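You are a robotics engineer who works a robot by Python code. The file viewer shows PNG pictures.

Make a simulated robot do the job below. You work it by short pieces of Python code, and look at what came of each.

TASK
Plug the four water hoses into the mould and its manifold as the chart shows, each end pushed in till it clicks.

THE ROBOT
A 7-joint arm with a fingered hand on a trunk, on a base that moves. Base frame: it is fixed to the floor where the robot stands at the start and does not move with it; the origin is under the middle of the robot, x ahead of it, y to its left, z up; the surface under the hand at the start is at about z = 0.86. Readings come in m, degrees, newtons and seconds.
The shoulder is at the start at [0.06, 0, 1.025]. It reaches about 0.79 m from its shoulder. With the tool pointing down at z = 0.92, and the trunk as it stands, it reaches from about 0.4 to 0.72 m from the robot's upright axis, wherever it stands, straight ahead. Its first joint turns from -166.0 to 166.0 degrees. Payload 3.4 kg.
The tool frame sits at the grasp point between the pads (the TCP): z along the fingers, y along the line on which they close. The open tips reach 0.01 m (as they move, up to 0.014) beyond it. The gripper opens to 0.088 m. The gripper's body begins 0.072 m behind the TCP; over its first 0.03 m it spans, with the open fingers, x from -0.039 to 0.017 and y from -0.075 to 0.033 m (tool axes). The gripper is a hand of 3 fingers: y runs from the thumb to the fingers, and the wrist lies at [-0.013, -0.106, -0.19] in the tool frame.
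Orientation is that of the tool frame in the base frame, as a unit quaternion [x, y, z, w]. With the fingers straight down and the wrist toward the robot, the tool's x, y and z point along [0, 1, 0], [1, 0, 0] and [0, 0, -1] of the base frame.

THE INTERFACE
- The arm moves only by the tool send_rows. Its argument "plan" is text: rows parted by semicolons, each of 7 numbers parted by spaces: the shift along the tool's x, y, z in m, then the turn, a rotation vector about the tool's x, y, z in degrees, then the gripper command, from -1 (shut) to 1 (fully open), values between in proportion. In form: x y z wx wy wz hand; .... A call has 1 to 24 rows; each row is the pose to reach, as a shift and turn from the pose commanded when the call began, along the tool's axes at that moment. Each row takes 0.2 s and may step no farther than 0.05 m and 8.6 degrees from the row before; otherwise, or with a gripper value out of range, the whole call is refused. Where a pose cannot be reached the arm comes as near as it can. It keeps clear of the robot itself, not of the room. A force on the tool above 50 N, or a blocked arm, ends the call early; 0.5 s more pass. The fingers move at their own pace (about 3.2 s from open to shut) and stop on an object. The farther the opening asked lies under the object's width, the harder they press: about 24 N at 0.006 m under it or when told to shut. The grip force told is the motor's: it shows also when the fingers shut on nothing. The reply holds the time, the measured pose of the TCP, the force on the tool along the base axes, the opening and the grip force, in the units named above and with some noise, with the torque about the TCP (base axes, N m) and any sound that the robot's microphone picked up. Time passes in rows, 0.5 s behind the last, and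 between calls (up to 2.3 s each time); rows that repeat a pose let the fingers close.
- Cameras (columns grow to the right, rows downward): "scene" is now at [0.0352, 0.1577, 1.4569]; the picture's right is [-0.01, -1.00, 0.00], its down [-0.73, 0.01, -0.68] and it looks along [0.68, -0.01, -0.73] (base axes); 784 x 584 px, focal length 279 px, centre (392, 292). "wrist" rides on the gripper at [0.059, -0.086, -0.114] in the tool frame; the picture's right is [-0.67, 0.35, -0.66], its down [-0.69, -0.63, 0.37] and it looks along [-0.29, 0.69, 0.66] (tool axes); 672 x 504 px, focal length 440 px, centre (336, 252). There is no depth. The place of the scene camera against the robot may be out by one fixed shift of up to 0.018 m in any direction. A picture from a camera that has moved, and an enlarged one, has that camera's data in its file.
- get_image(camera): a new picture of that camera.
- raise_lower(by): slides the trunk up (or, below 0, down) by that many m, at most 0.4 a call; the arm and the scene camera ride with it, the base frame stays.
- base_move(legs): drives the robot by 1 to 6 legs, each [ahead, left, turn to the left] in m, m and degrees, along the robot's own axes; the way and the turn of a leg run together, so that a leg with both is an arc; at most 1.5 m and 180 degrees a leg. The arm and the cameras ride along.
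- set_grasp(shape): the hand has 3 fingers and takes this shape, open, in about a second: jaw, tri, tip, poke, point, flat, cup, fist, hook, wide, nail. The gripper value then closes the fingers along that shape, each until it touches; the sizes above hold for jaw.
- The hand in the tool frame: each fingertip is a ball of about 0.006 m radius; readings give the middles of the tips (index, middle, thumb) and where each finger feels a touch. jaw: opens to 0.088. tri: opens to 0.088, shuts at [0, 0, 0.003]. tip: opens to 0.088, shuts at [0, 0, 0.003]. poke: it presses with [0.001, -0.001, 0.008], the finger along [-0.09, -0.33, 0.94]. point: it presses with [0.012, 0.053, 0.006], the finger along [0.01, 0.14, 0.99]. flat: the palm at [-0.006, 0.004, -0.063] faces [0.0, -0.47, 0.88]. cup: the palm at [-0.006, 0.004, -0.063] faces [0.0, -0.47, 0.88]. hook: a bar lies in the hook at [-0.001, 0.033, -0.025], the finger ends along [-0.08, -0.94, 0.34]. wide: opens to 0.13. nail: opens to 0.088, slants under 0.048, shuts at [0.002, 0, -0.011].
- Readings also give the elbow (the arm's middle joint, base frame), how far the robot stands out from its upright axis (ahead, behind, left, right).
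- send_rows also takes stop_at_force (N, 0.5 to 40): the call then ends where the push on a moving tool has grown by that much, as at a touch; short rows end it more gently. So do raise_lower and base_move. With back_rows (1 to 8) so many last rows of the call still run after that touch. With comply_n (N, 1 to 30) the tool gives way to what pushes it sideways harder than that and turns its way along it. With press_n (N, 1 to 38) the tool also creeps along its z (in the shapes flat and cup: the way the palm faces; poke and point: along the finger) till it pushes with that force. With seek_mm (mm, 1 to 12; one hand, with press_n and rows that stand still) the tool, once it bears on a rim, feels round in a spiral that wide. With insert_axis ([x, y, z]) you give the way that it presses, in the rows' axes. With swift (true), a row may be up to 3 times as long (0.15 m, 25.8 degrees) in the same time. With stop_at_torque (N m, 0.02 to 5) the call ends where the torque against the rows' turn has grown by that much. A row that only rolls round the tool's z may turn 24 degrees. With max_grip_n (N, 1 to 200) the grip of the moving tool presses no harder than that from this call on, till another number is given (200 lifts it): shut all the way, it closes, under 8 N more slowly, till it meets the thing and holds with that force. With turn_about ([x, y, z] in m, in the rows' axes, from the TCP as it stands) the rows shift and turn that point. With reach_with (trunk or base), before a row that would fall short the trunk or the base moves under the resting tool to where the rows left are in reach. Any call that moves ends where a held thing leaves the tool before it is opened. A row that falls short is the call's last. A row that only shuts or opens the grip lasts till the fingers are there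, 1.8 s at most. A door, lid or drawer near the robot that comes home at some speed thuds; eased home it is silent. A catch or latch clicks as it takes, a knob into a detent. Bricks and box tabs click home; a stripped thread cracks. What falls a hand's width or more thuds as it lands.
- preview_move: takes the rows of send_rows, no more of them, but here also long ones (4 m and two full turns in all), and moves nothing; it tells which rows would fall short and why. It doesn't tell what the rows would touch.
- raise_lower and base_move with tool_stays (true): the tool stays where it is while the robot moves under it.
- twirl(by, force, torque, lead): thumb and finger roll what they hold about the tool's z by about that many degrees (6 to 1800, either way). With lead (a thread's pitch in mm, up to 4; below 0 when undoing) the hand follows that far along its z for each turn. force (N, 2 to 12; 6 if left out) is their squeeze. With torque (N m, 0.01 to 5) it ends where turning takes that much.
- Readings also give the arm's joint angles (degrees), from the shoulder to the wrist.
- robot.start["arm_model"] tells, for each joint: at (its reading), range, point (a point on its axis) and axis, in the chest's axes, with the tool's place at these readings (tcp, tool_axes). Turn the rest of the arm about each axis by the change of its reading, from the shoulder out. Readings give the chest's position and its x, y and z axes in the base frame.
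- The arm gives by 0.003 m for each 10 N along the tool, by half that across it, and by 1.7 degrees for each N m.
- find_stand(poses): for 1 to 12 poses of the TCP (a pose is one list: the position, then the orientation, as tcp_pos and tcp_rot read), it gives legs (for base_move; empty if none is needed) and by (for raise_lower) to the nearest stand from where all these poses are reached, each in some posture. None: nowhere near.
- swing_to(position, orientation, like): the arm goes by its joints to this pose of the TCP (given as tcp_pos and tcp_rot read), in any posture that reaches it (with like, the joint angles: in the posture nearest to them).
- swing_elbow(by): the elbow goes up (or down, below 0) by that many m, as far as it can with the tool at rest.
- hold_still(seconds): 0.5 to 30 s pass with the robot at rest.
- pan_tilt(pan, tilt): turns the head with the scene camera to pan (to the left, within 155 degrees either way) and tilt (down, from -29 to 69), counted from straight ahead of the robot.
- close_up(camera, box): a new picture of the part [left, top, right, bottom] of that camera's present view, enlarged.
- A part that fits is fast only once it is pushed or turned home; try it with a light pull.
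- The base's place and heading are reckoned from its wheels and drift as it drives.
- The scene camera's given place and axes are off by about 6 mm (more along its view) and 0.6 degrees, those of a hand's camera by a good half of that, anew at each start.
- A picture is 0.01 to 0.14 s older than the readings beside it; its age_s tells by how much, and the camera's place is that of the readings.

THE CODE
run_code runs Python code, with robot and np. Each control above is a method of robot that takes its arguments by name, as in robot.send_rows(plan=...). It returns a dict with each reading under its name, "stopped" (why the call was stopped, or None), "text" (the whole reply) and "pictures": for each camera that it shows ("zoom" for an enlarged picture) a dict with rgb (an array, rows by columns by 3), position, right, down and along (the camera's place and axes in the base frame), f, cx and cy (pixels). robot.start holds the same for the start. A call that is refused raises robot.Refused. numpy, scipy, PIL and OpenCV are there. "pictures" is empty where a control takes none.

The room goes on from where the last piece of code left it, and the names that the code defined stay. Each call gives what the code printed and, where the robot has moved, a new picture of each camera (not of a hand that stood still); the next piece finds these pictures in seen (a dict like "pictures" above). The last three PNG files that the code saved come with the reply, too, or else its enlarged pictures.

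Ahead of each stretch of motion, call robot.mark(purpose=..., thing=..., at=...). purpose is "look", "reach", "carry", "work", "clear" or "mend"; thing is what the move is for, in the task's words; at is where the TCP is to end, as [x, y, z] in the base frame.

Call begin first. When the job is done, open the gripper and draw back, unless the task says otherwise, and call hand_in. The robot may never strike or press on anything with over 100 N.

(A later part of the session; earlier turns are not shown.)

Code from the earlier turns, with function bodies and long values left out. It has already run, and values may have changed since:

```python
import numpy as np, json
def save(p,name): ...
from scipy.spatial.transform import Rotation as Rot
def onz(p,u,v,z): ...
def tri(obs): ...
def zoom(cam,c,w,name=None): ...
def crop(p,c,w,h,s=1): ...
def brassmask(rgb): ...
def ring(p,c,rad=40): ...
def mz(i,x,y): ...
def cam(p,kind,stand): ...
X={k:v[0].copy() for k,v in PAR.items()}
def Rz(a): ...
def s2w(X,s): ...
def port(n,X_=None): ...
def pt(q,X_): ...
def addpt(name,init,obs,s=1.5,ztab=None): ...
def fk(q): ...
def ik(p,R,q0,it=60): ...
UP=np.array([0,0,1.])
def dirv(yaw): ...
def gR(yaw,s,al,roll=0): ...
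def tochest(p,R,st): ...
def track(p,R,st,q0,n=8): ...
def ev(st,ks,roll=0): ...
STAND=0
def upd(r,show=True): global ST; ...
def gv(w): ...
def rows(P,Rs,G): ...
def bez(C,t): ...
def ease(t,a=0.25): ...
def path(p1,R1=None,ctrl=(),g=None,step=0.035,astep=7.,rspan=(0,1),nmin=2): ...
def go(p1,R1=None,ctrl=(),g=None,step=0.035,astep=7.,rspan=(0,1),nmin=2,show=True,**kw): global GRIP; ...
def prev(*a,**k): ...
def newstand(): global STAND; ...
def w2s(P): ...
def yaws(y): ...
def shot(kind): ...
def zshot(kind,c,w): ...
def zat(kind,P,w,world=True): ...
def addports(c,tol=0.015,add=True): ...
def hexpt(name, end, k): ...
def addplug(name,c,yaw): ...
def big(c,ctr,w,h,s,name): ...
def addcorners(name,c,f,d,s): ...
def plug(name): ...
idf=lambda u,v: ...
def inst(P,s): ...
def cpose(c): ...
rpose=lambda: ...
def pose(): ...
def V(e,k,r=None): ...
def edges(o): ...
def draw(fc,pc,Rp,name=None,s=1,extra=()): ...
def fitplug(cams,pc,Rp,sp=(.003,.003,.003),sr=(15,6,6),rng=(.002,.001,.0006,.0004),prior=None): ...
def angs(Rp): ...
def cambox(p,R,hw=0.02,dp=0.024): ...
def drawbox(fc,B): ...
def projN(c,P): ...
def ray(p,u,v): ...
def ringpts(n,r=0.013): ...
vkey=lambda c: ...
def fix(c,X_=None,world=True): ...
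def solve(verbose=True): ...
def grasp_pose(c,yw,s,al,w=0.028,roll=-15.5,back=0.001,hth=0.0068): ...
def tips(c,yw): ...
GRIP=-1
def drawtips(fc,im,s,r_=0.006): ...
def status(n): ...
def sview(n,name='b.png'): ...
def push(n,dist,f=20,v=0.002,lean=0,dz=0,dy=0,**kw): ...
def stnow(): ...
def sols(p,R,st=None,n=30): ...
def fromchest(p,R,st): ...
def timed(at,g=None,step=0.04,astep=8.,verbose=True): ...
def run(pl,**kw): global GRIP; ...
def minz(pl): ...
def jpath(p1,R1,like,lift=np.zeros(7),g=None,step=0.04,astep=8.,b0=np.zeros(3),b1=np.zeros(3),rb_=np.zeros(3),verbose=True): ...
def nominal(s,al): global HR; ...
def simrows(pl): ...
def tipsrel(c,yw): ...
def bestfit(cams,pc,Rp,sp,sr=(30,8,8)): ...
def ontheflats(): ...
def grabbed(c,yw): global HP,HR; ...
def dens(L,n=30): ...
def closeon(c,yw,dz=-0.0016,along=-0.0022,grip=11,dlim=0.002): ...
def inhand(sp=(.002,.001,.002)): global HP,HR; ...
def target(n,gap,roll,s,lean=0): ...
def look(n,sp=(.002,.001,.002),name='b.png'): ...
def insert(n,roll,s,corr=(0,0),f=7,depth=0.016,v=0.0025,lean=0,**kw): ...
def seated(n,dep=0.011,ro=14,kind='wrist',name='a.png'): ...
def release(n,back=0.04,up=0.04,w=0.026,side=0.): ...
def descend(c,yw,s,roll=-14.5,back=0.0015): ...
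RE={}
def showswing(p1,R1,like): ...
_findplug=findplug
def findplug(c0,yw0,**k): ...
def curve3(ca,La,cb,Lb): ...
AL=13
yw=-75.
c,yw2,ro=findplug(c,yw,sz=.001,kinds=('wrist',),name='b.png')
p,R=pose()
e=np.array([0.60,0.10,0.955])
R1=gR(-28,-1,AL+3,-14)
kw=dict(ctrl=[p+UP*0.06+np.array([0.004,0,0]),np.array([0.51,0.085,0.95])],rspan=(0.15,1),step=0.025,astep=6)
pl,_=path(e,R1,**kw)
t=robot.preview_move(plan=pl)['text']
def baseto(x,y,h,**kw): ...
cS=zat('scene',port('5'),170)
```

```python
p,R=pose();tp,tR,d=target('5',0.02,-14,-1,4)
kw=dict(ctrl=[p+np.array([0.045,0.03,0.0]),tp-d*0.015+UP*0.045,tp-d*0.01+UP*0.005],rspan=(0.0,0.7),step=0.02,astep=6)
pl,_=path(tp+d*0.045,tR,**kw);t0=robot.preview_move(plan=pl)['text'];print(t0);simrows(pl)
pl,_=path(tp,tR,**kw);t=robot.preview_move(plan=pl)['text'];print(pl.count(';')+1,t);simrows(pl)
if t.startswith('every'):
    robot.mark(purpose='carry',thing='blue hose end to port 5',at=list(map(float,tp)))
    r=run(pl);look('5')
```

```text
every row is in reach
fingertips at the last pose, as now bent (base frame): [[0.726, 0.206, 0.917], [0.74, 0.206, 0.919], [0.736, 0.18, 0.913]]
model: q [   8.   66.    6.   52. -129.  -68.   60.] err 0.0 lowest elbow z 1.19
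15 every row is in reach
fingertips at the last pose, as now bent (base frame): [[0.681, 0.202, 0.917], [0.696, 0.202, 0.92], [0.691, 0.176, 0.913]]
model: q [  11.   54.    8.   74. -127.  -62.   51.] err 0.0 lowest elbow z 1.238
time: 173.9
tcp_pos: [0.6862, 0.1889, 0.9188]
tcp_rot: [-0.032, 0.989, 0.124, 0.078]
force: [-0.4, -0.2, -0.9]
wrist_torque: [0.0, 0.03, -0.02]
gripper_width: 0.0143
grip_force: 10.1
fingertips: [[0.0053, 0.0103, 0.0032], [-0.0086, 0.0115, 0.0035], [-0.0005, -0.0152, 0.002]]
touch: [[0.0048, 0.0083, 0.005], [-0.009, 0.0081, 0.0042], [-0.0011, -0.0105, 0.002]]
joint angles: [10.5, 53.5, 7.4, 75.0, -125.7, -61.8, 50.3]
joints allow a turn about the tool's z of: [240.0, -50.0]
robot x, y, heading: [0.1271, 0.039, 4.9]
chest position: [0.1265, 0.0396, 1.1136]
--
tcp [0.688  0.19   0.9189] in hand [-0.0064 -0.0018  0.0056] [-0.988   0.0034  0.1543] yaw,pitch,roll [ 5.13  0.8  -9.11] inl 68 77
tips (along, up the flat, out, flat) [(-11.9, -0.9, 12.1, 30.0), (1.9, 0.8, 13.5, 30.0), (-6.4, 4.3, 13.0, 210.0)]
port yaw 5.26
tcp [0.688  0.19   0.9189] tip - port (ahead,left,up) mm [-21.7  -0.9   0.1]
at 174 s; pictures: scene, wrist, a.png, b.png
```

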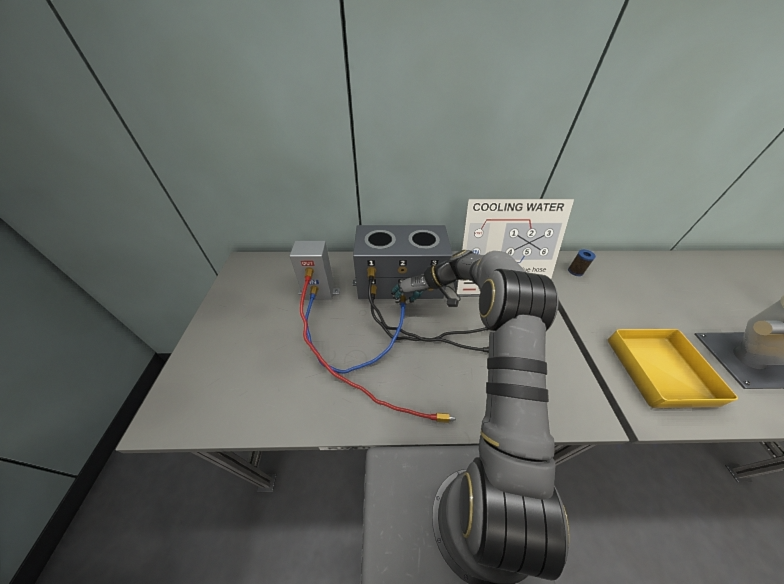

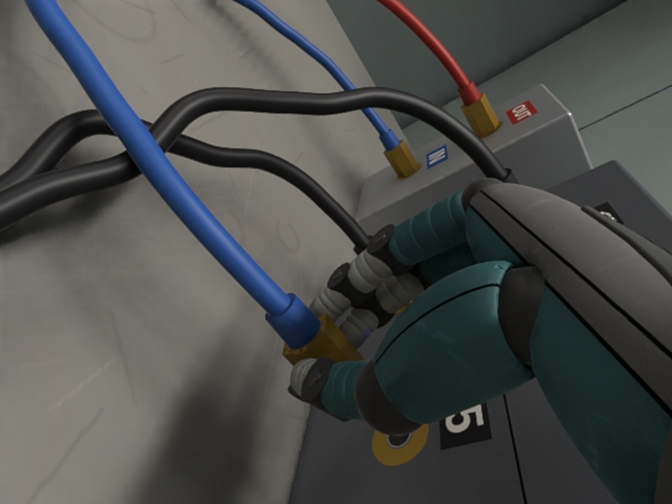

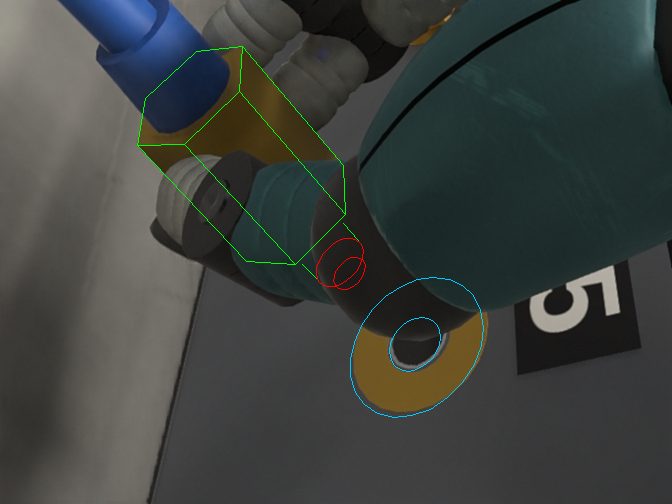

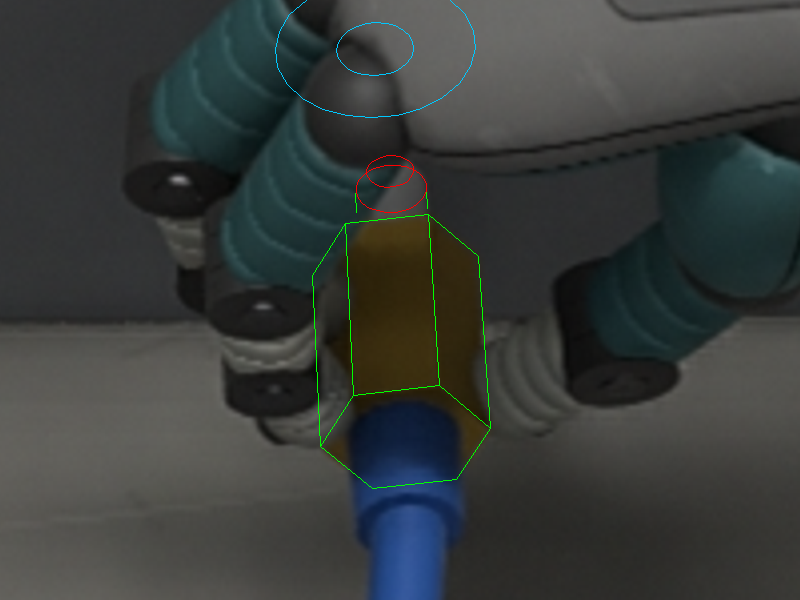

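```python
r,e=insert('5',-12,-1,corr=(0.0,0.0004),lean=3.5,max_grip_n=16)
inhand();sview('5')
```

```text
time: 176.3
tcp_pos: [0.7127, 0.1938, 0.9174]
tcp_rot: [-0.038, 0.988, 0.108, 0.1]
force: [-0.8, -0.4, -0.5]
wrist_torque: [0.02, 0.0, -0.03]
gripper_width: 0.0138
grip_force: 15.8
fingertips: [[0.0053, 0.0103, 0.0032], [-0.009, 0.0108, 0.0031], [-0.0005, -0.0141, 0.0024]]
touch: [[0.0051, 0.0076, 0.0026], [-0.0089, 0.0082, 0.0029], [-0.0006, -0.0104, 0.0029]]
joint angles: [8.4, 56.7, 6.0, 68.3, -126.6, -61.3, 51.5]
joints allow a turn about the tool's z of: [220.0, -40.0]
robot x, y, heading: [0.1272, 0.039, 4.9]
chest position: [0.1266, 0.0396, 1.1136]
stopped in row 10: the force on the tool changed by as much as was asked; the commanded pose now lies on the row's line, as far along as the tool got
--
tcp [0.7122 0.1937 0.9161] tip - port (ahead,left,up) mm [ 2.9  0.4 -1. ]
tcp [0.7122 0.1937 0.9161] in hand [-0.003  -0.0017  0.0053] [-0.9716  0.0115  0.2362] yaw,pitch,roll [  6.68  -1.2  -16.24] inl 79 91
tips (along, up the flat, out, flat) [(-8.4, -0.3, 12.1, 30.0), (5.5, 3.2, 12.6, 30.0), (-3.2, 2.6, 12.3, 210.0)]
at 176 s; pictures: scene, wrist, a.png, b.png
```

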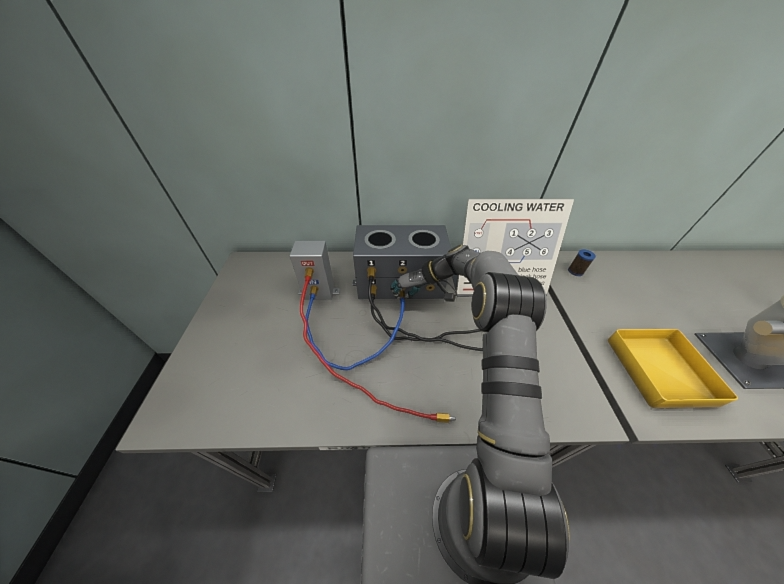

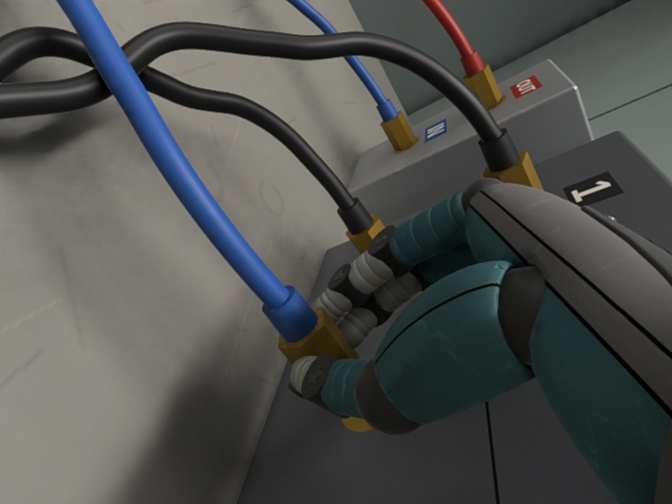

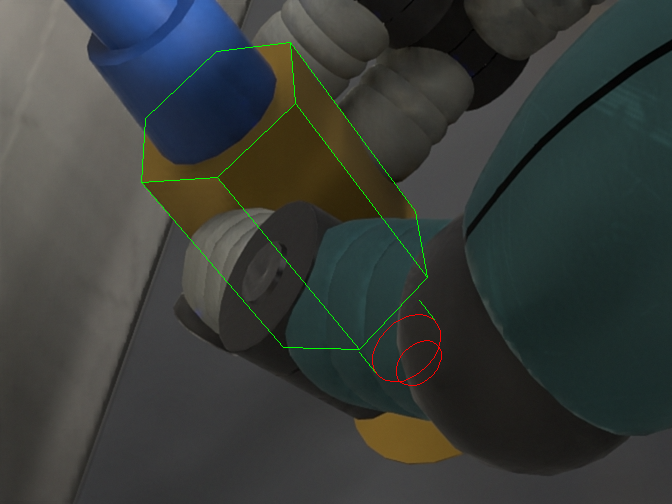

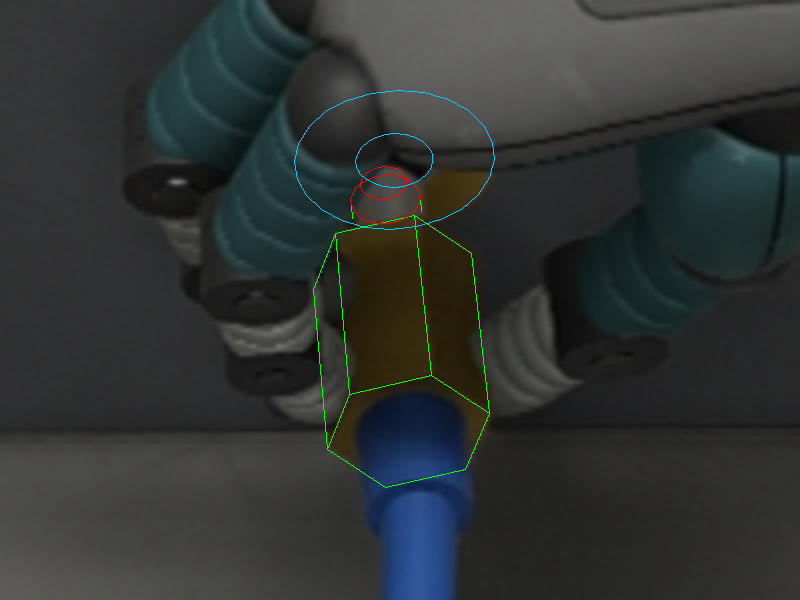

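```python
def insert(n,roll,s,corr=(0,0),f=6,depth=0.016,v=0.0025,lean=0,gap=0.004,**kw):
    p,R=pose();tp,tR,d=target(n,gap,roll,s,lean);tp=tp+np.cross(UP,d)*corr[0]+UP*corr[1]
    rv=Rot.from_matrix(tR@R.T).as_rotvec();m=max(2,int(np.ceil(np.linalg.norm(tp-p)/0.005)),int(np.ceil(np.degrees(np.linalg.norm(rv))/3)))
    T=[(i+1)/m for i in range(m)]
    P=[bez([p,tp-d*max(0.001,((tp-p)@d)*0.5),tp],t) for t in T];Rs=[Rot.from_rotvec(rv*t*(2-t)).as_matrix()@R for t in T]
    k=int(np.ceil((depth+gap)/v));P+=[tp+d*(depth+gap)*(i+1)/k for i in range(k)];Rs+=[tR]*k
    t=robot.preview_move(plan=rows(P+[P[-1]+d*0.008],Rs+[tR],[GRIP]*(len(P)+1)))['text'];assert t.startswith('every'),t
    robot.mark(purpose='work',thing='hose end into port '+n,at=list(map(float,P[-1])))
    r=upd(robot.send_rows(plan=rows(P,Rs,[GRIP]*len(P)),stop_at_force=f,**kw));return r,status(n)
status('5')
r,e=insert('5',-12,-1,corr=(0.0,0.0005),lean=2.5,gap=0.002)
inhand();e=status('5');sview('5')
```

```text
tcp [0.7122 0.1937 0.9161] tip - port (ahead,left,up) mm [-0.4  1.2 -3.8]
time: 178.7
tcp_pos: [0.7193, 0.1952, 0.9203]
tcp_rot: [-0.027, 0.984, 0.111, 0.134]
force: [2.8, -0.8, 0.2]
wrist_torque: [-0.01, -0.01, 0.01]
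gripper_width: 0.0133
grip_force: 16.0
fingertips: [[0.0051, 0.0098, 0.0025], [-0.009, 0.0108, 0.0031], [-0.0019, -0.0138, 0.0023]]
touch: [[0.0054, 0.007, 0.0029], [-0.0097, 0.0078, 0.0029], [-0.0019, -0.0107, 0.0019]]
joint angles: [9.2, 55.4, 7.0, 71.0, -124.0, -57.5, 47.3]
joints allow a turn about the tool's z of: [230.0, -50.0]
robot x, y, heading: [0.1272, 0.039, 4.9]
chest position: [0.127, 0.0389, 1.1142]
stopped in row 9: the force on the tool changed by as much as was asked; the commanded pose now lies on the row's line, as far along as the tool got
--
tcp [0.7201 0.1941 0.9168] tip - port (ahead,left,up) mm [ 7.8  0.  -0.9]
tcp [0.7201 0.1941 0.9168] in hand [-0.0037 -0.0022  0.0054] [-0.9706  0.0302  0.2386] yaw,pitch,roll [  6.18   2.58 -17.97] inl 87 96
tips (along, up the flat, out, flat) [(-8.9, 0.7, 12.3, 30.0), (5.0, 3.5, 12.9, 30.0), (-2.8, 2.5, 11.5, 210.0)]
tcp [0.7201 0.1941 0.9168] tip - port (ahead,left,up) mm [ 8.4  0.1 -0.8]
at 179 s; pictures: scene, wrist, a.png, b.png
```

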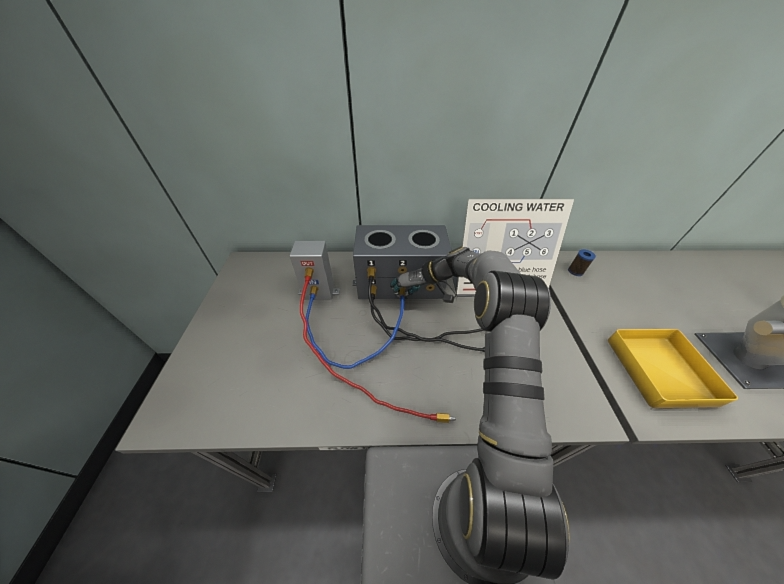

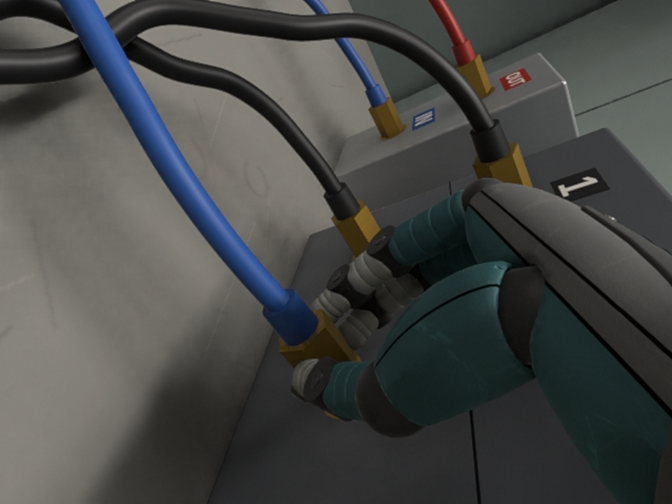

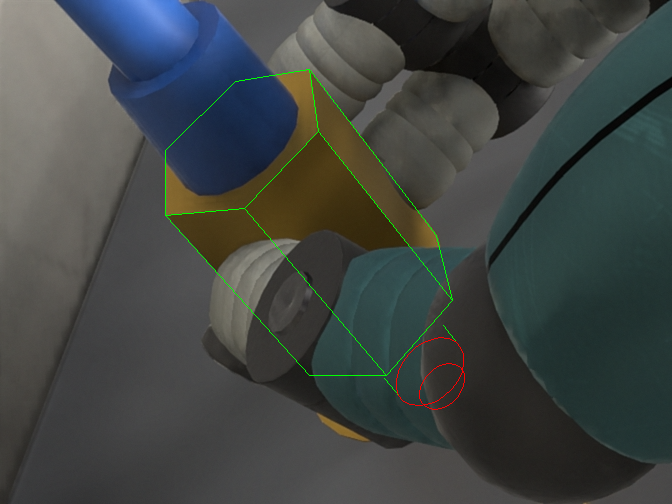

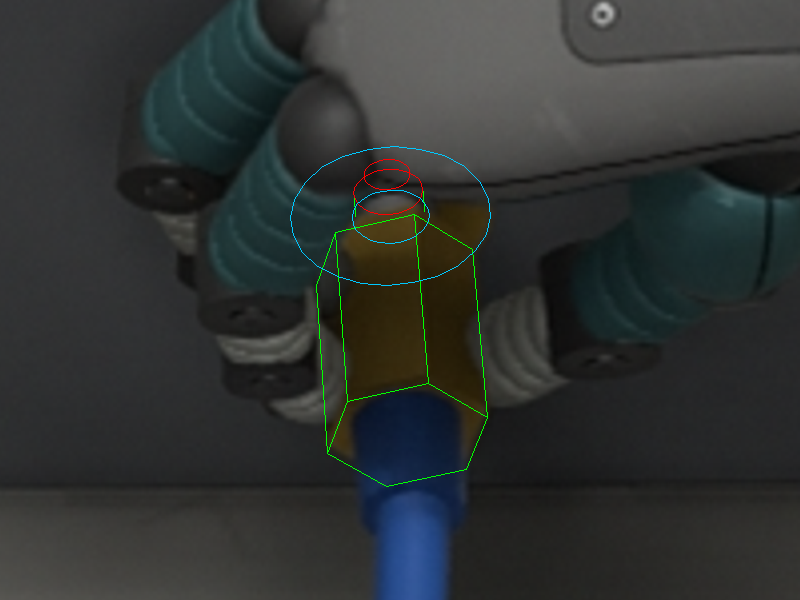

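```python
r=push('5',0.016,22,v=0.002,lean=0.5,dz=-0.0006,max_grip_n=200)
inhand();e=status('5');sview('5')
```

```text
time: 180.8
tcp_pos: [0.7254, 0.1945, 0.9204]
tcp_rot: [-0.031, 0.984, 0.113, 0.132]
force: [-16.4, -1.4, 1.3]
wrist_torque: [-0.03, 0.06, -0.01]
gripper_width: 0.0115
grip_force: 23.8
fingertips: [[0.0074, 0.0112, 0.0037], [-0.009, 0.0108, 0.0031], [0.0015, -0.0142, 0.0018]]
touch: [[0.0068, 0.0078, 0.0021], [-0.0089, 0.008, 0.003], [0.0023, -0.01, 0.0023]]
joint angles: [8.4, 58.1, 6.3, 66.2, -124.7, -59.3, 49.2]
joints allow a turn about the tool's z of: [210.0, -30.0]
robot x, y, heading: [0.127, 0.039, 4.9]
chest position: [0.1242, 0.0391, 1.1143]
--
tcp [0.7278 0.1959 0.919 ] tip - port (ahead,left,up) mm [16.2  1.4  1.3]
tcp [0.7278 0.1959 0.919 ] in hand [ 0.0003 -0.002   0.0047] [-0.9694 -0.0076  0.2453] yaw,pitch,roll [  4.62   1.63 -18.52] inl 87 91
tips (along, up the flat, out, flat) [(-7.2, -0.5, 13.2, 30.0), (8.5, 4.1, 12.9, 30.0), (-1.8, 2.4, 12.2, 210.0)]
tcp [0.7278 0.1959 0.919 ] tip - port (ahead,left,up) mm [12.2  0.6  0.4]
at 181 s; pictures: scene, wrist, a.png, b.png
```

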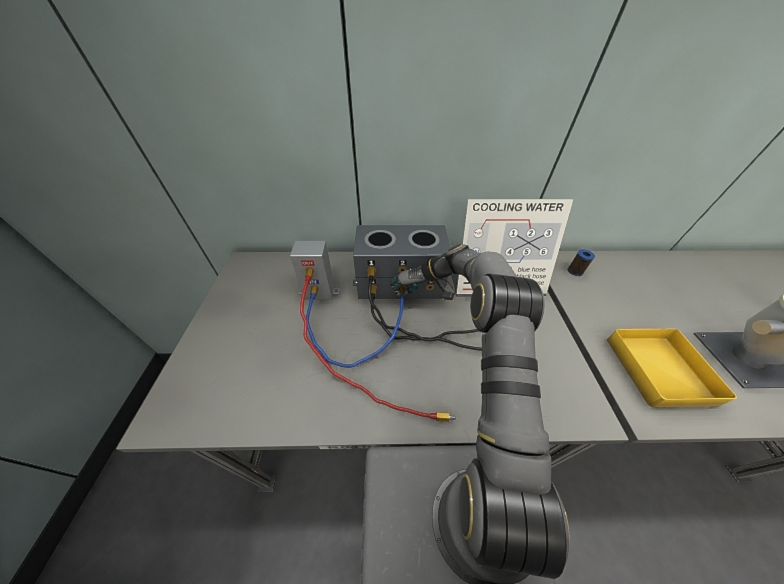

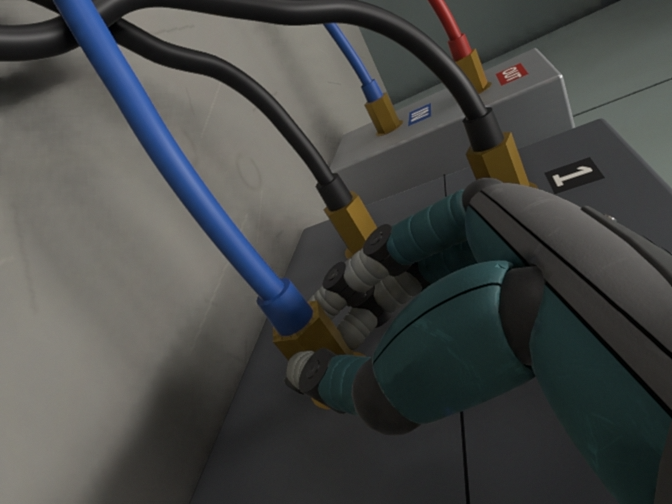

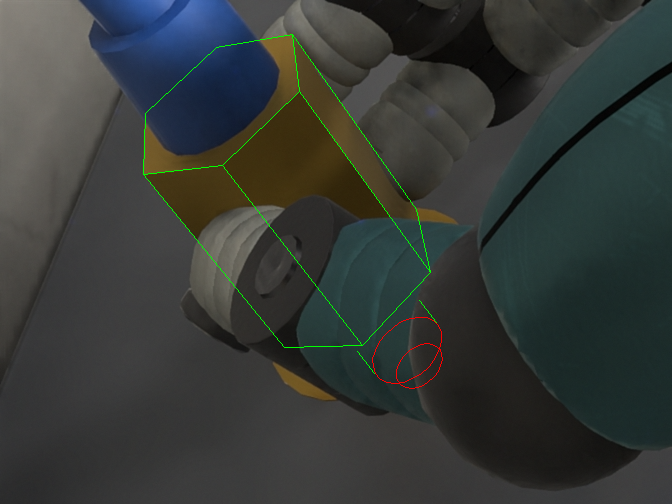

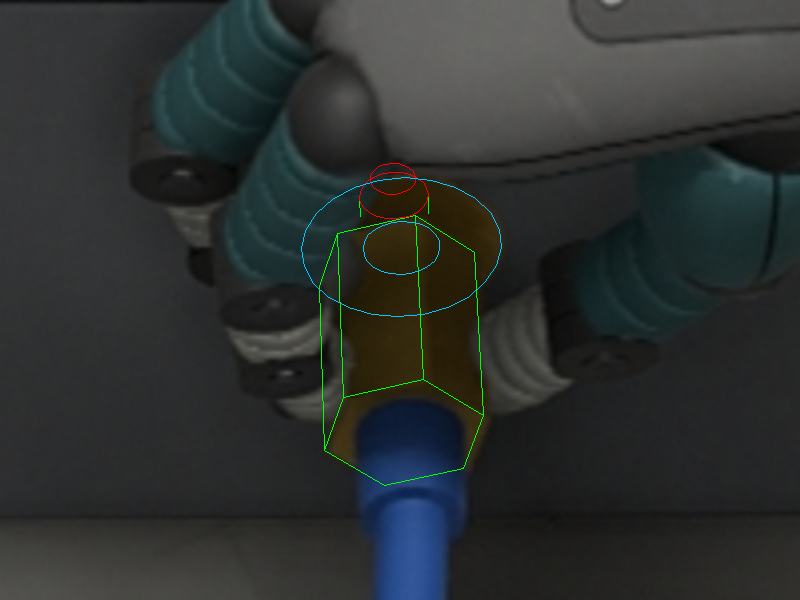

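```python
r=push('5',0.0045,9,v=0.0015,dz=-0.0005)
inhand();e=status('5');sview('5')
```

```text
time: 181.9
tcp_pos: [0.7313, 0.1941, 0.9201]
tcp_rot: [-0.031, 0.984, 0.113, 0.133]
force: [-17.1, -1.8, 3.3]
wrist_torque: [-0.07, 0.08, 0.04]
gripper_width: 0.0106
grip_force: 23.9
fingertips: [[0.0074, 0.0112, 0.0037], [-0.009, 0.0108, 0.0031], [0.0015, -0.0137, 0.0015]]
touch: [[0.0065, 0.0077, 0.0031], [-0.0093, 0.0084, 0.0024], [0.0011, -0.011, 0.0024]]
joint angles: [8.1, 59.2, 6.0, 64.1, -124.9, -59.9, 50.0]
joints allow a turn about the tool's z of: [210.0, -30.0]
robot x, y, heading: [0.1271, 0.039, 4.9]
chest position: [0.1242, 0.0391, 1.1143]
heard: snap
--
tcp [0.7317 0.1951 0.9186] tip - port (ahead,left,up) mm [16.1 -0.5  0.2]
tcp [0.7317 0.1951 0.9186] in hand [ 0.0011 -0.0022  0.0044] [-0.9672 -0.009   0.254 ] yaw,pitch,roll [  4.63   1.38 -18.65] inl 92 100
tips (along, up the flat, out, flat) [(-6.4, -0.8, 13.3, 30.0), (9.4, 4.0, 13.0, 30.0), (-1.0, 2.5, 11.6, 210.0)]
tcp [0.7317 0.1951 0.9186] tip - port (ahead,left,up) mm [15.2 -0.7  0. ]
at 182 s; pictures: scene, wrist, a.png, b.png
```

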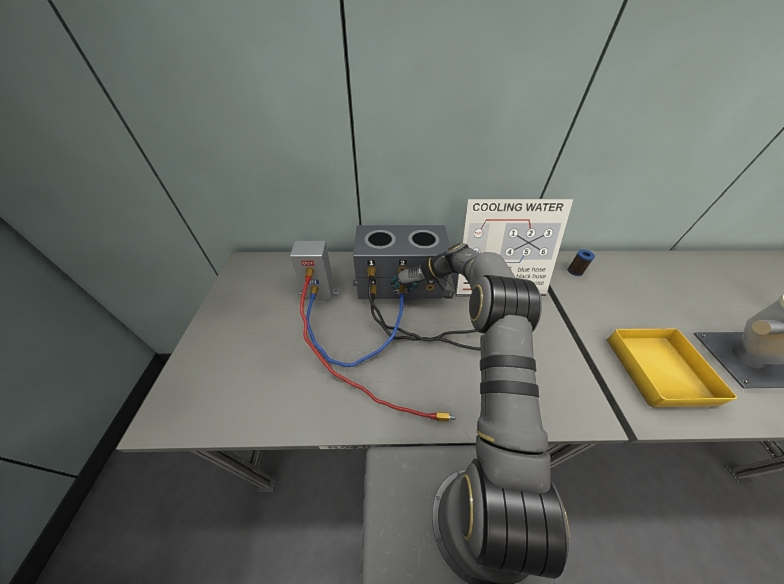

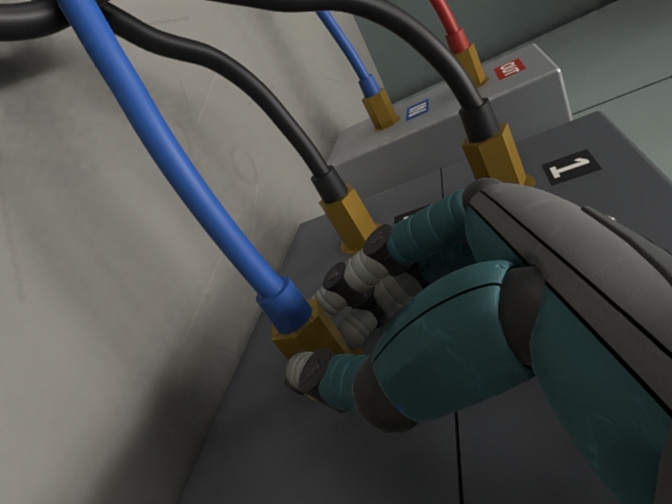

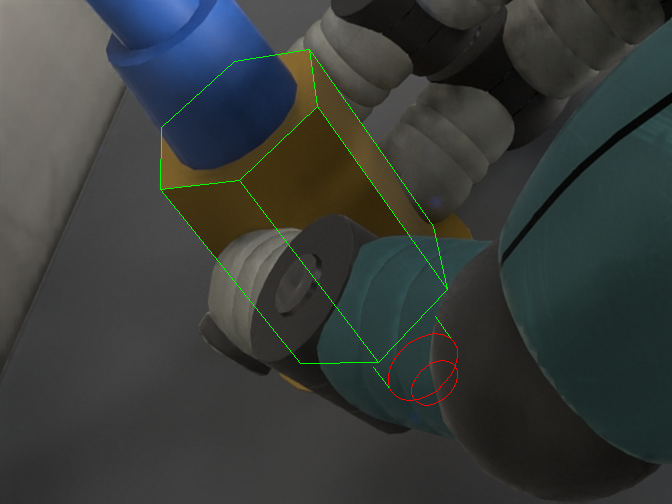

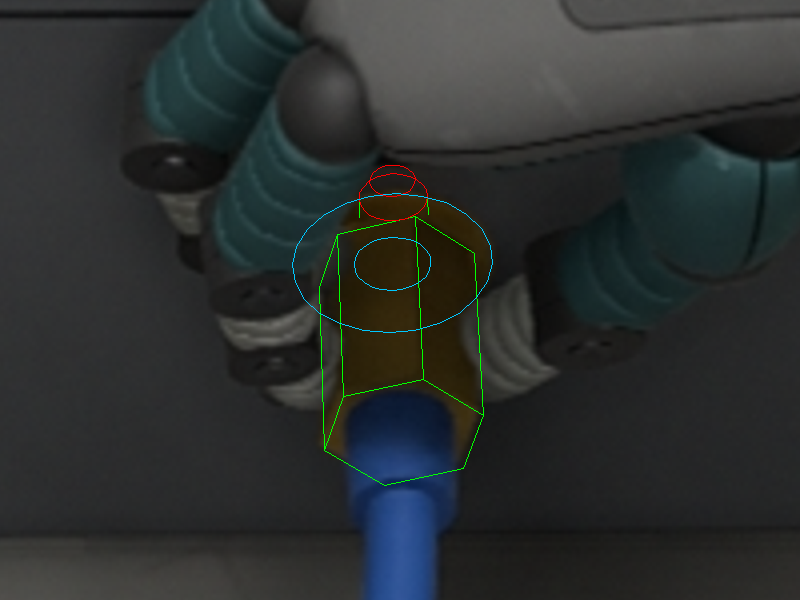

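```python
r=push('5',-0.0115,23,v=0.003,dz=-0.0003)
inhand()
if r['force'][0]>2.0 and status('5')[0]>0.0135:
    r=release('5',back=0.04,up=0.045)
    pc,Rp=seated('5',0.016,-18,name='c.png')
    cS=zshot('scene',(460,325),200);save(cS,'b.png')
    c=RE['k2R'][0]+np.array([0,-0.0047,0]);yw=RE['k2R'][1]
    tg,Rg=grasp_pose(c,yw,-1,AL,w=0.026,roll=-14.5,back=0.006,hth=0.0072);hov=tg+UP*0.035;p,R=pose()
    sols(tg,Rg,n=12)
    kw=dict(ctrl=[p+np.array([-0.02,-0.1,0.0]),hov+UP*0.06+np.array([0.02,0,0])],astep=8)
    pl,_=path(hov,Rg,**kw);t=robot.preview_move(plan=pl)['text'];print(pl.count(';')+1,t);simrows(pl)
```

```text
time: 183.1
tcp_pos: [0.727, 0.1935, 0.9186]
tcp_rot: [-0.027, 0.984, 0.113, 0.137]
force: [1.7, 0.0, 3.5]
wrist_torque: [0.02, 0.02, -0.13]
gripper_width: 0.0101
grip_force: 24.1
fingertips: [[0.006, 0.0105, 0.0034], [-0.009, 0.0108, 0.0031], [-0.0021, -0.0139, 0.0022]]
touch: [[0.0065, 0.008, 0.0041], [-0.0082, 0.0086, 0.0024], [-0.0026, -0.0096, 0.0016]]
joint angles: [8.6, 57.3, 6.4, 67.6, -123.9, -58.4, 48.1]
joints allow a turn about the tool's z of: [220.0, -40.0]
robot x, y, heading: [0.1273, 0.039, 4.9]
chest position: [0.1268, 0.0405, 1.1134]
--
tcp [0.7282 0.1945 0.9184] tip - port (ahead,left,up) mm [11.7 -1.2 -0.2]
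tcp [0.7282 0.1945 0.9184] in hand [-0.0016 -0.0019  0.0045] [-0.9649  0.0231  0.2614] yaw,pitch,roll [  6.03   1.53 -19.78] inl 90 97
tips (along, up the flat, out, flat) [(-7.3, -0.5, 12.6, 30.0), (7.1, 3.7, 12.4, 30.0), (-0.4, 1.9, 12.1, 210.0)]
at 183 s; pictures: scene, wrist, a.png
```

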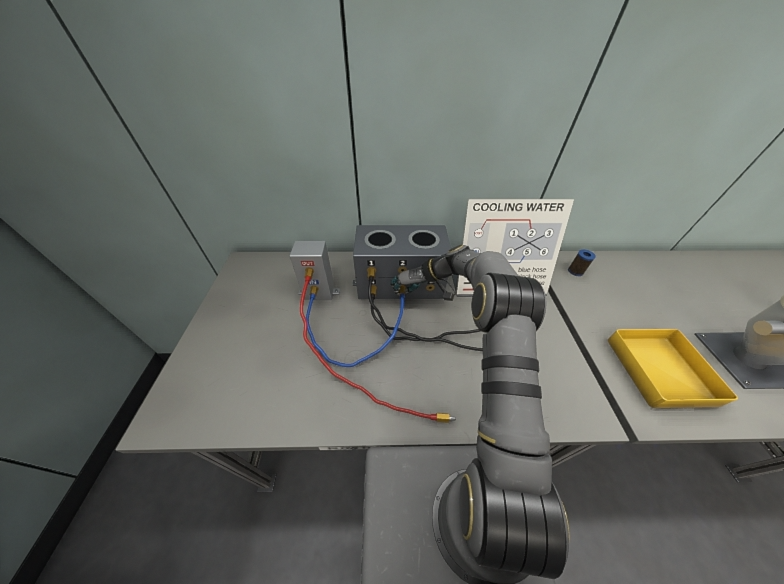

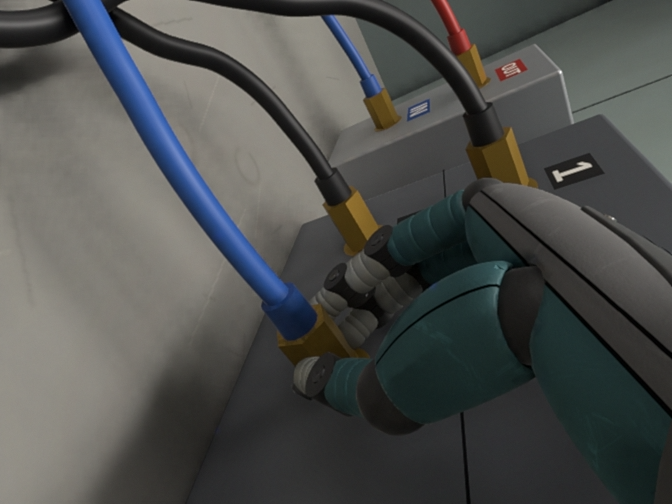

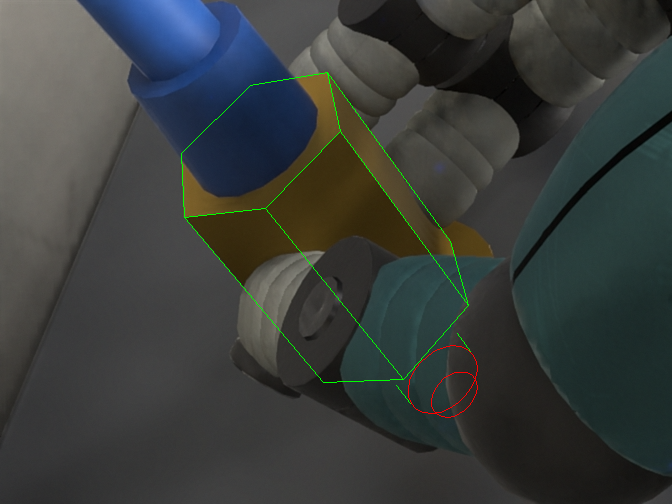

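```python
r=push('5',-0.002,6,v=0.002)
inhand()
if r['force'][0]>2.5 and status('5')[0]>0.013:
    r=release('5',back=0.04,up=0.045)
    pc,Rp=seated('5',0.016,-18,name='c.png')
    cS=zshot('scene',(460,325),200);save(cS,'b.png')
    c=RE['k2R'][0]+np.array([0,-0.0047,0]);yw=RE['k2R'][1]
    tg,Rg=grasp_pose(c,yw,-1,AL,w=0.026,roll=-14.5,back=0.006,hth=0.0072);hov=tg+UP*0.035;p,R=pose()
    sols(tg,Rg,n=12)
    kw=dict(ctrl=[p+np.array([-0.02,-0.1,0.0]),hov+UP*0.06+np.array([0.02,0,0])],astep=8)
    pl,_=path(hov,Rg,**kw);t=robot.preview_move(plan=pl)['text'];print(pl.count(';')+1,t);simrows(pl)
```

```text
time: 184.0
tcp_pos: [0.7279, 0.1939, 0.9186]
tcp_rot: [-0.026, 0.984, 0.112, 0.137]
force: [2.2, -1.1, 1.0]
wrist_torque: [0.03, -0.01, -0.06]
gripper_width: 0.0101
grip_force: 23.8
fingertips: [[0.0059, 0.0113, 0.0033], [-0.009, 0.0108, 0.0031], [-0.003, -0.0147, 0.0021]]
touch: [[0.0042, 0.0081, 0.0019], [-0.0087, 0.0082, 0.0032], [-0.0031, -0.0106, 0.0026]]
joint angles: [8.7, 56.7, 6.4, 68.6, -123.7, -58.0, 47.7]
joints allow a turn about the tool's z of: [220.0, -40.0]
robot x, y, heading: [0.1272, 0.039, 4.9]
chest position: [0.1271, 0.0404, 1.1133]
--
tcp [0.7271 0.1935 0.918 ] tip - port (ahead,left,up) mm [13.1 -1.1  0.2]
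tcp [0.7271 0.1935 0.918 ] in hand [-0.0029 -0.0019  0.0046] [-0.9651  0.027   0.2606] yaw,pitch,roll [  6.12   1.63 -20.25] inl 88 93
tips (along, up the flat, out, flat) [(-8.5, -0.5, 13.5, 30.0), (5.8, 3.5, 12.4, 30.0), (-0.9, 1.9, 12.8, 210.0)]
at 184 s; pictures: scene, wrist, a.png
```

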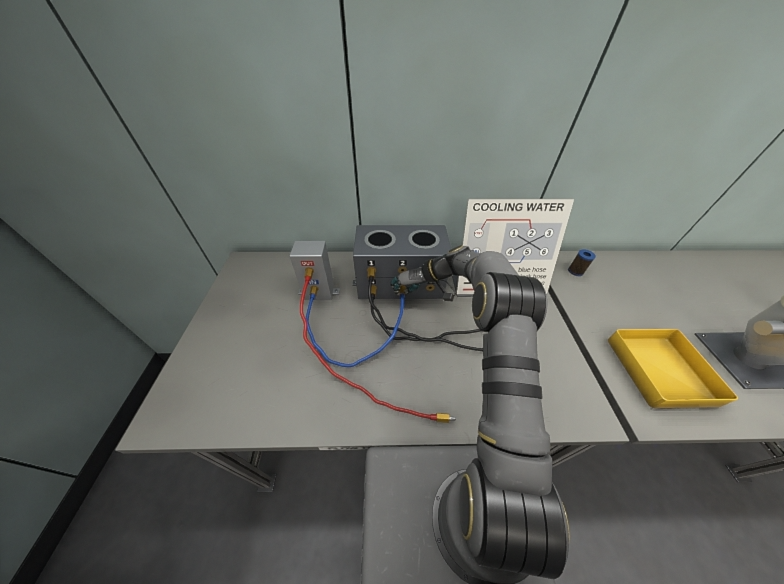

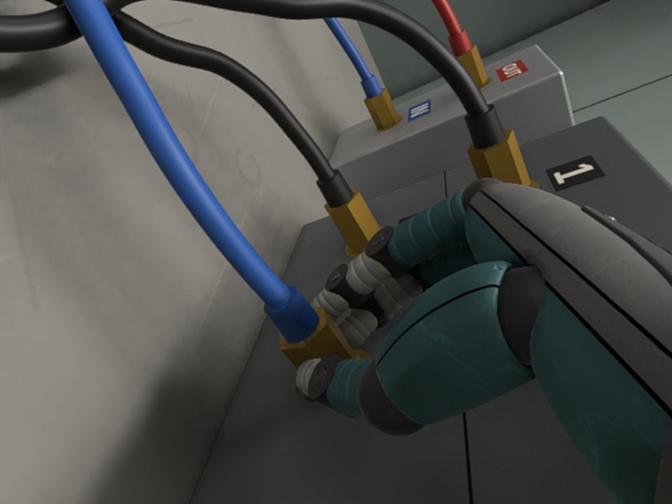

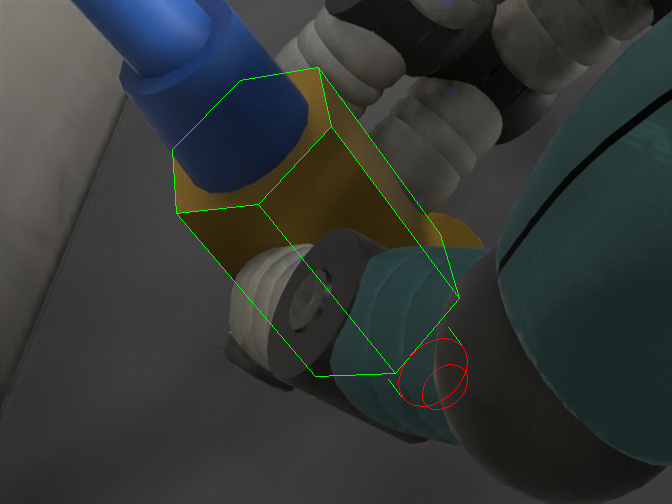

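```python
r=release('5',back=0.04,up=0.045)
pc,Rp=seated('5',0.016,-18,name='c.png')
cS=zshot('scene',(460,325),200);save(cS,'b.png')
c=RE['k2R'][0]+np.array([0,-0.0047,0]);yw=RE['k2R'][1]
tg,Rg=grasp_pose(c,yw,-1,AL,w=0.026,roll=-14.5,back=0.006,hth=0.0072);hov=tg+UP*0.035;p,R=pose()
sols(tg,Rg,n=12)
kw=dict(ctrl=[p+np.array([-0.02,-0.1,0.0]),hov+UP*0.06+np.array([0.02,0,0])],astep=8)
pl,_=path(hov,Rg,**kw);t=robot.preview_move(plan=pl)['text'];print(pl.count(';')+1,t);simrows(pl)
```

```text
time: 186.7
tcp_pos: [0.6862, 0.1809, 0.961]
tcp_rot: [-0.028, 0.984, 0.111, 0.137]
force: [-0.3, 0.4, 0.6]
wrist_torque: [0.03, 0.07, 0.0]
gripper_width: 0.0258
grip_force: 0.0
fingertips: [[0.0042, 0.0188, 0.0043], [-0.0089, 0.0189, 0.0037], [-0.0002, -0.0197, 0.0022]]
joint angles: [11.0, 43.4, 6.3, 84.1, -122.2, -58.4, 44.8]
joints allow a turn about the tool's z of: [110.0, -250.0]
robot x, y, heading: [0.1271, 0.039, 4.9]
chest position: [0.1267, 0.0405, 1.1133]
--
depth,left,up mm [15.4  0.3 -0.1] [  6.08   1.44 -19.92] 94 96
wrist [ 0.2817 -0.1181 -0.0841] d 0.265
[-11.   36.  -37.  140.  -25.  -49.   13.    0.2]
[  8.    30.   -19.   140.   -22.   -45.     1.     0.21]
[ 33.    29.     5.   140.   -18.   -41.   -14.     0.21]
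[ 97.   65.   64.  140.   15.  -40.  -92.    0.1]
[  -3.    33.   -30.   140.   156.    47.  -172.     0.2]
[ 22.    29.    -5.   140.   160.    43.   172.     0.21]
15 every row is in reach
fingertips at the last pose, as now bent (base frame): [[0.586, -0.062, 0.911], [0.586, -0.075, 0.914], [0.548, -0.071, 0.904]]
model: q [ 25.  19.  -3. 142. -22. -36.  -6.] err 0.0 lowest elbow z 1.28
at 187 s; pictures: scene, wrist, c.png, b.png
```

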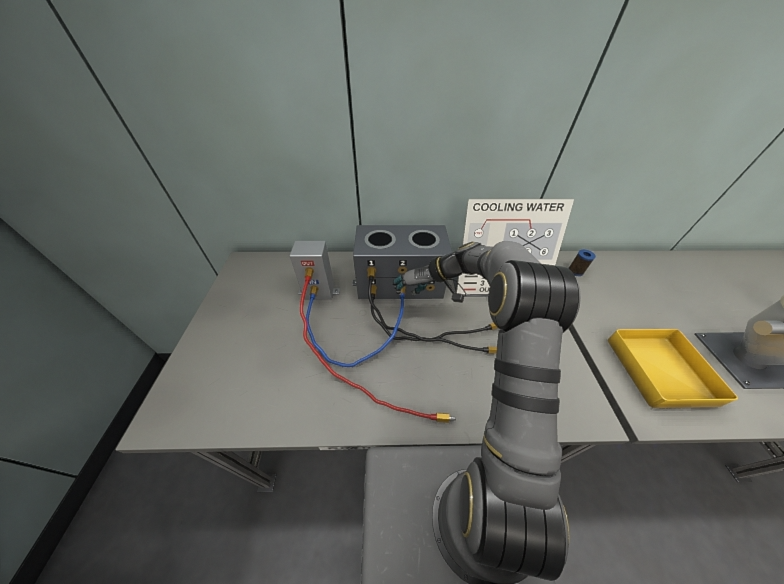

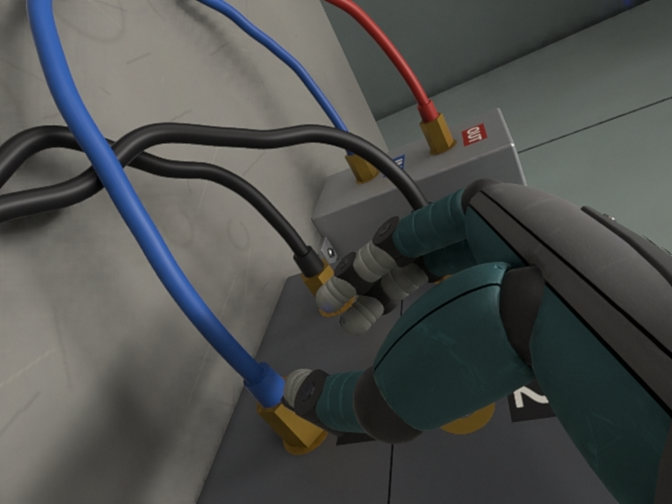

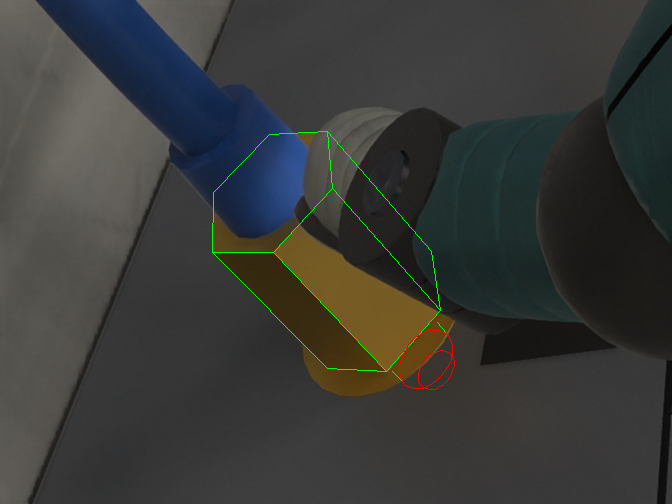

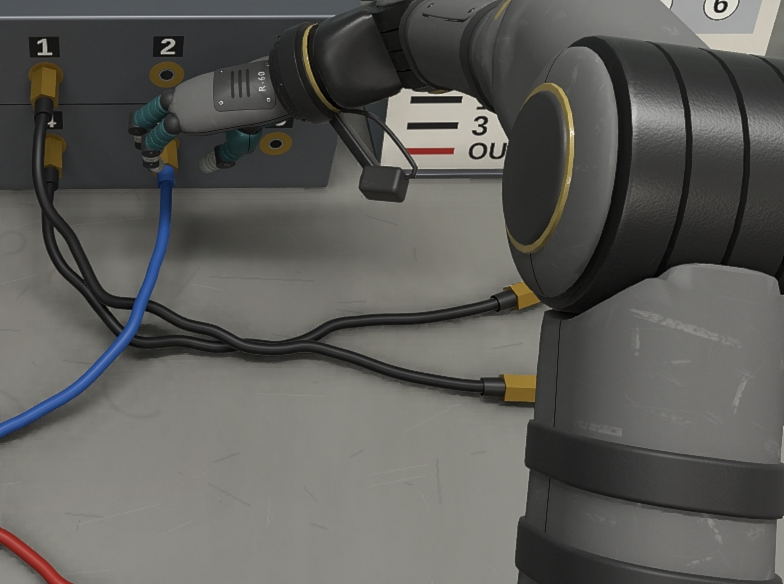

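```python
c,yw,ro=_findplug(c,yw,kinds=('scene',),name='b.png')
tg,Rg=grasp_pose(c,yw,-1,AL,w=0.024,roll=-14,back=0.006,hth=0.0072);hov=tg+UP*0.022;p,R=pose()
kw=dict(ctrl=[p+np.array([-0.02,-0.1,0.0]),hov+UP*0.07+np.array([0.02,0,0])],astep=8,g=gv(0.023))
pl,_=path(hov,Rg,**kw);t=robot.preview_move(plan=pl)['text'];print(pl.count(';')+1,t)
if t.startswith('every') and np.linalg.norm(c-RE['k2R'][0])<0.015:
    robot.mark(purpose='reach',thing='free end of the black hose from port 1',at=list(map(float,tg)))
    r=run(pl)
    c,yw2,ro=findplug(c,yw,sz=.001,kinds=('wrist',),name='c.png');tips(c,yw2)
```

```text
scene [ 0.5723 -0.0689  0.8684] yaw,pitch,roll [-87.94  -0.07   0.27] 119 130
16 every row is in reach
fingertips at the last pose, as now bent (base frame): [[0.588, -0.059, 0.897], [0.587, -0.072, 0.9], [0.549, -0.065, 0.891]]
time: 190.4
tcp_pos: [0.5679, -0.0633, 0.8974]
tcp_rot: [0.696, 0.698, 0.008, 0.165]
force: [0.0, -0.6, -0.4]
wrist_torque: [0.01, 0.01, -0.04]
gripper_width: 0.0216
grip_force: 0.1
fingertips: [[0.0054, 0.0171, 0.0039], [-0.0085, 0.0165, 0.0038], [-0.0004, -0.0188, 0.0029]]
joint angles: [21.8, 21.7, -2.7, 142.3, -11.5, -36.8, -10.8]
joints allow a turn about the tool's z of: [350.0, -330.0]
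robot x, y, heading: [0.1271, 0.039, 4.9]
chest position: [0.1273, 0.0403, 1.1142]
--
wrist [ 0.5713 -0.0673  0.869 ] yaw,pitch,roll [-88.23   0.05  -0.07] 142 143
refit [ 0.5713 -0.0673  0.869 ] [-88.26   0.07  -0.03] (143, 144)
tips rel. plug mm [array([-9.7, 15.7, 27.3]), array([ 3.8, 14.4, 30.3]), array([ -4.2, -19.7,  20.8])]
at 190 s; pictures: scene, wrist, b.png, c.png
```

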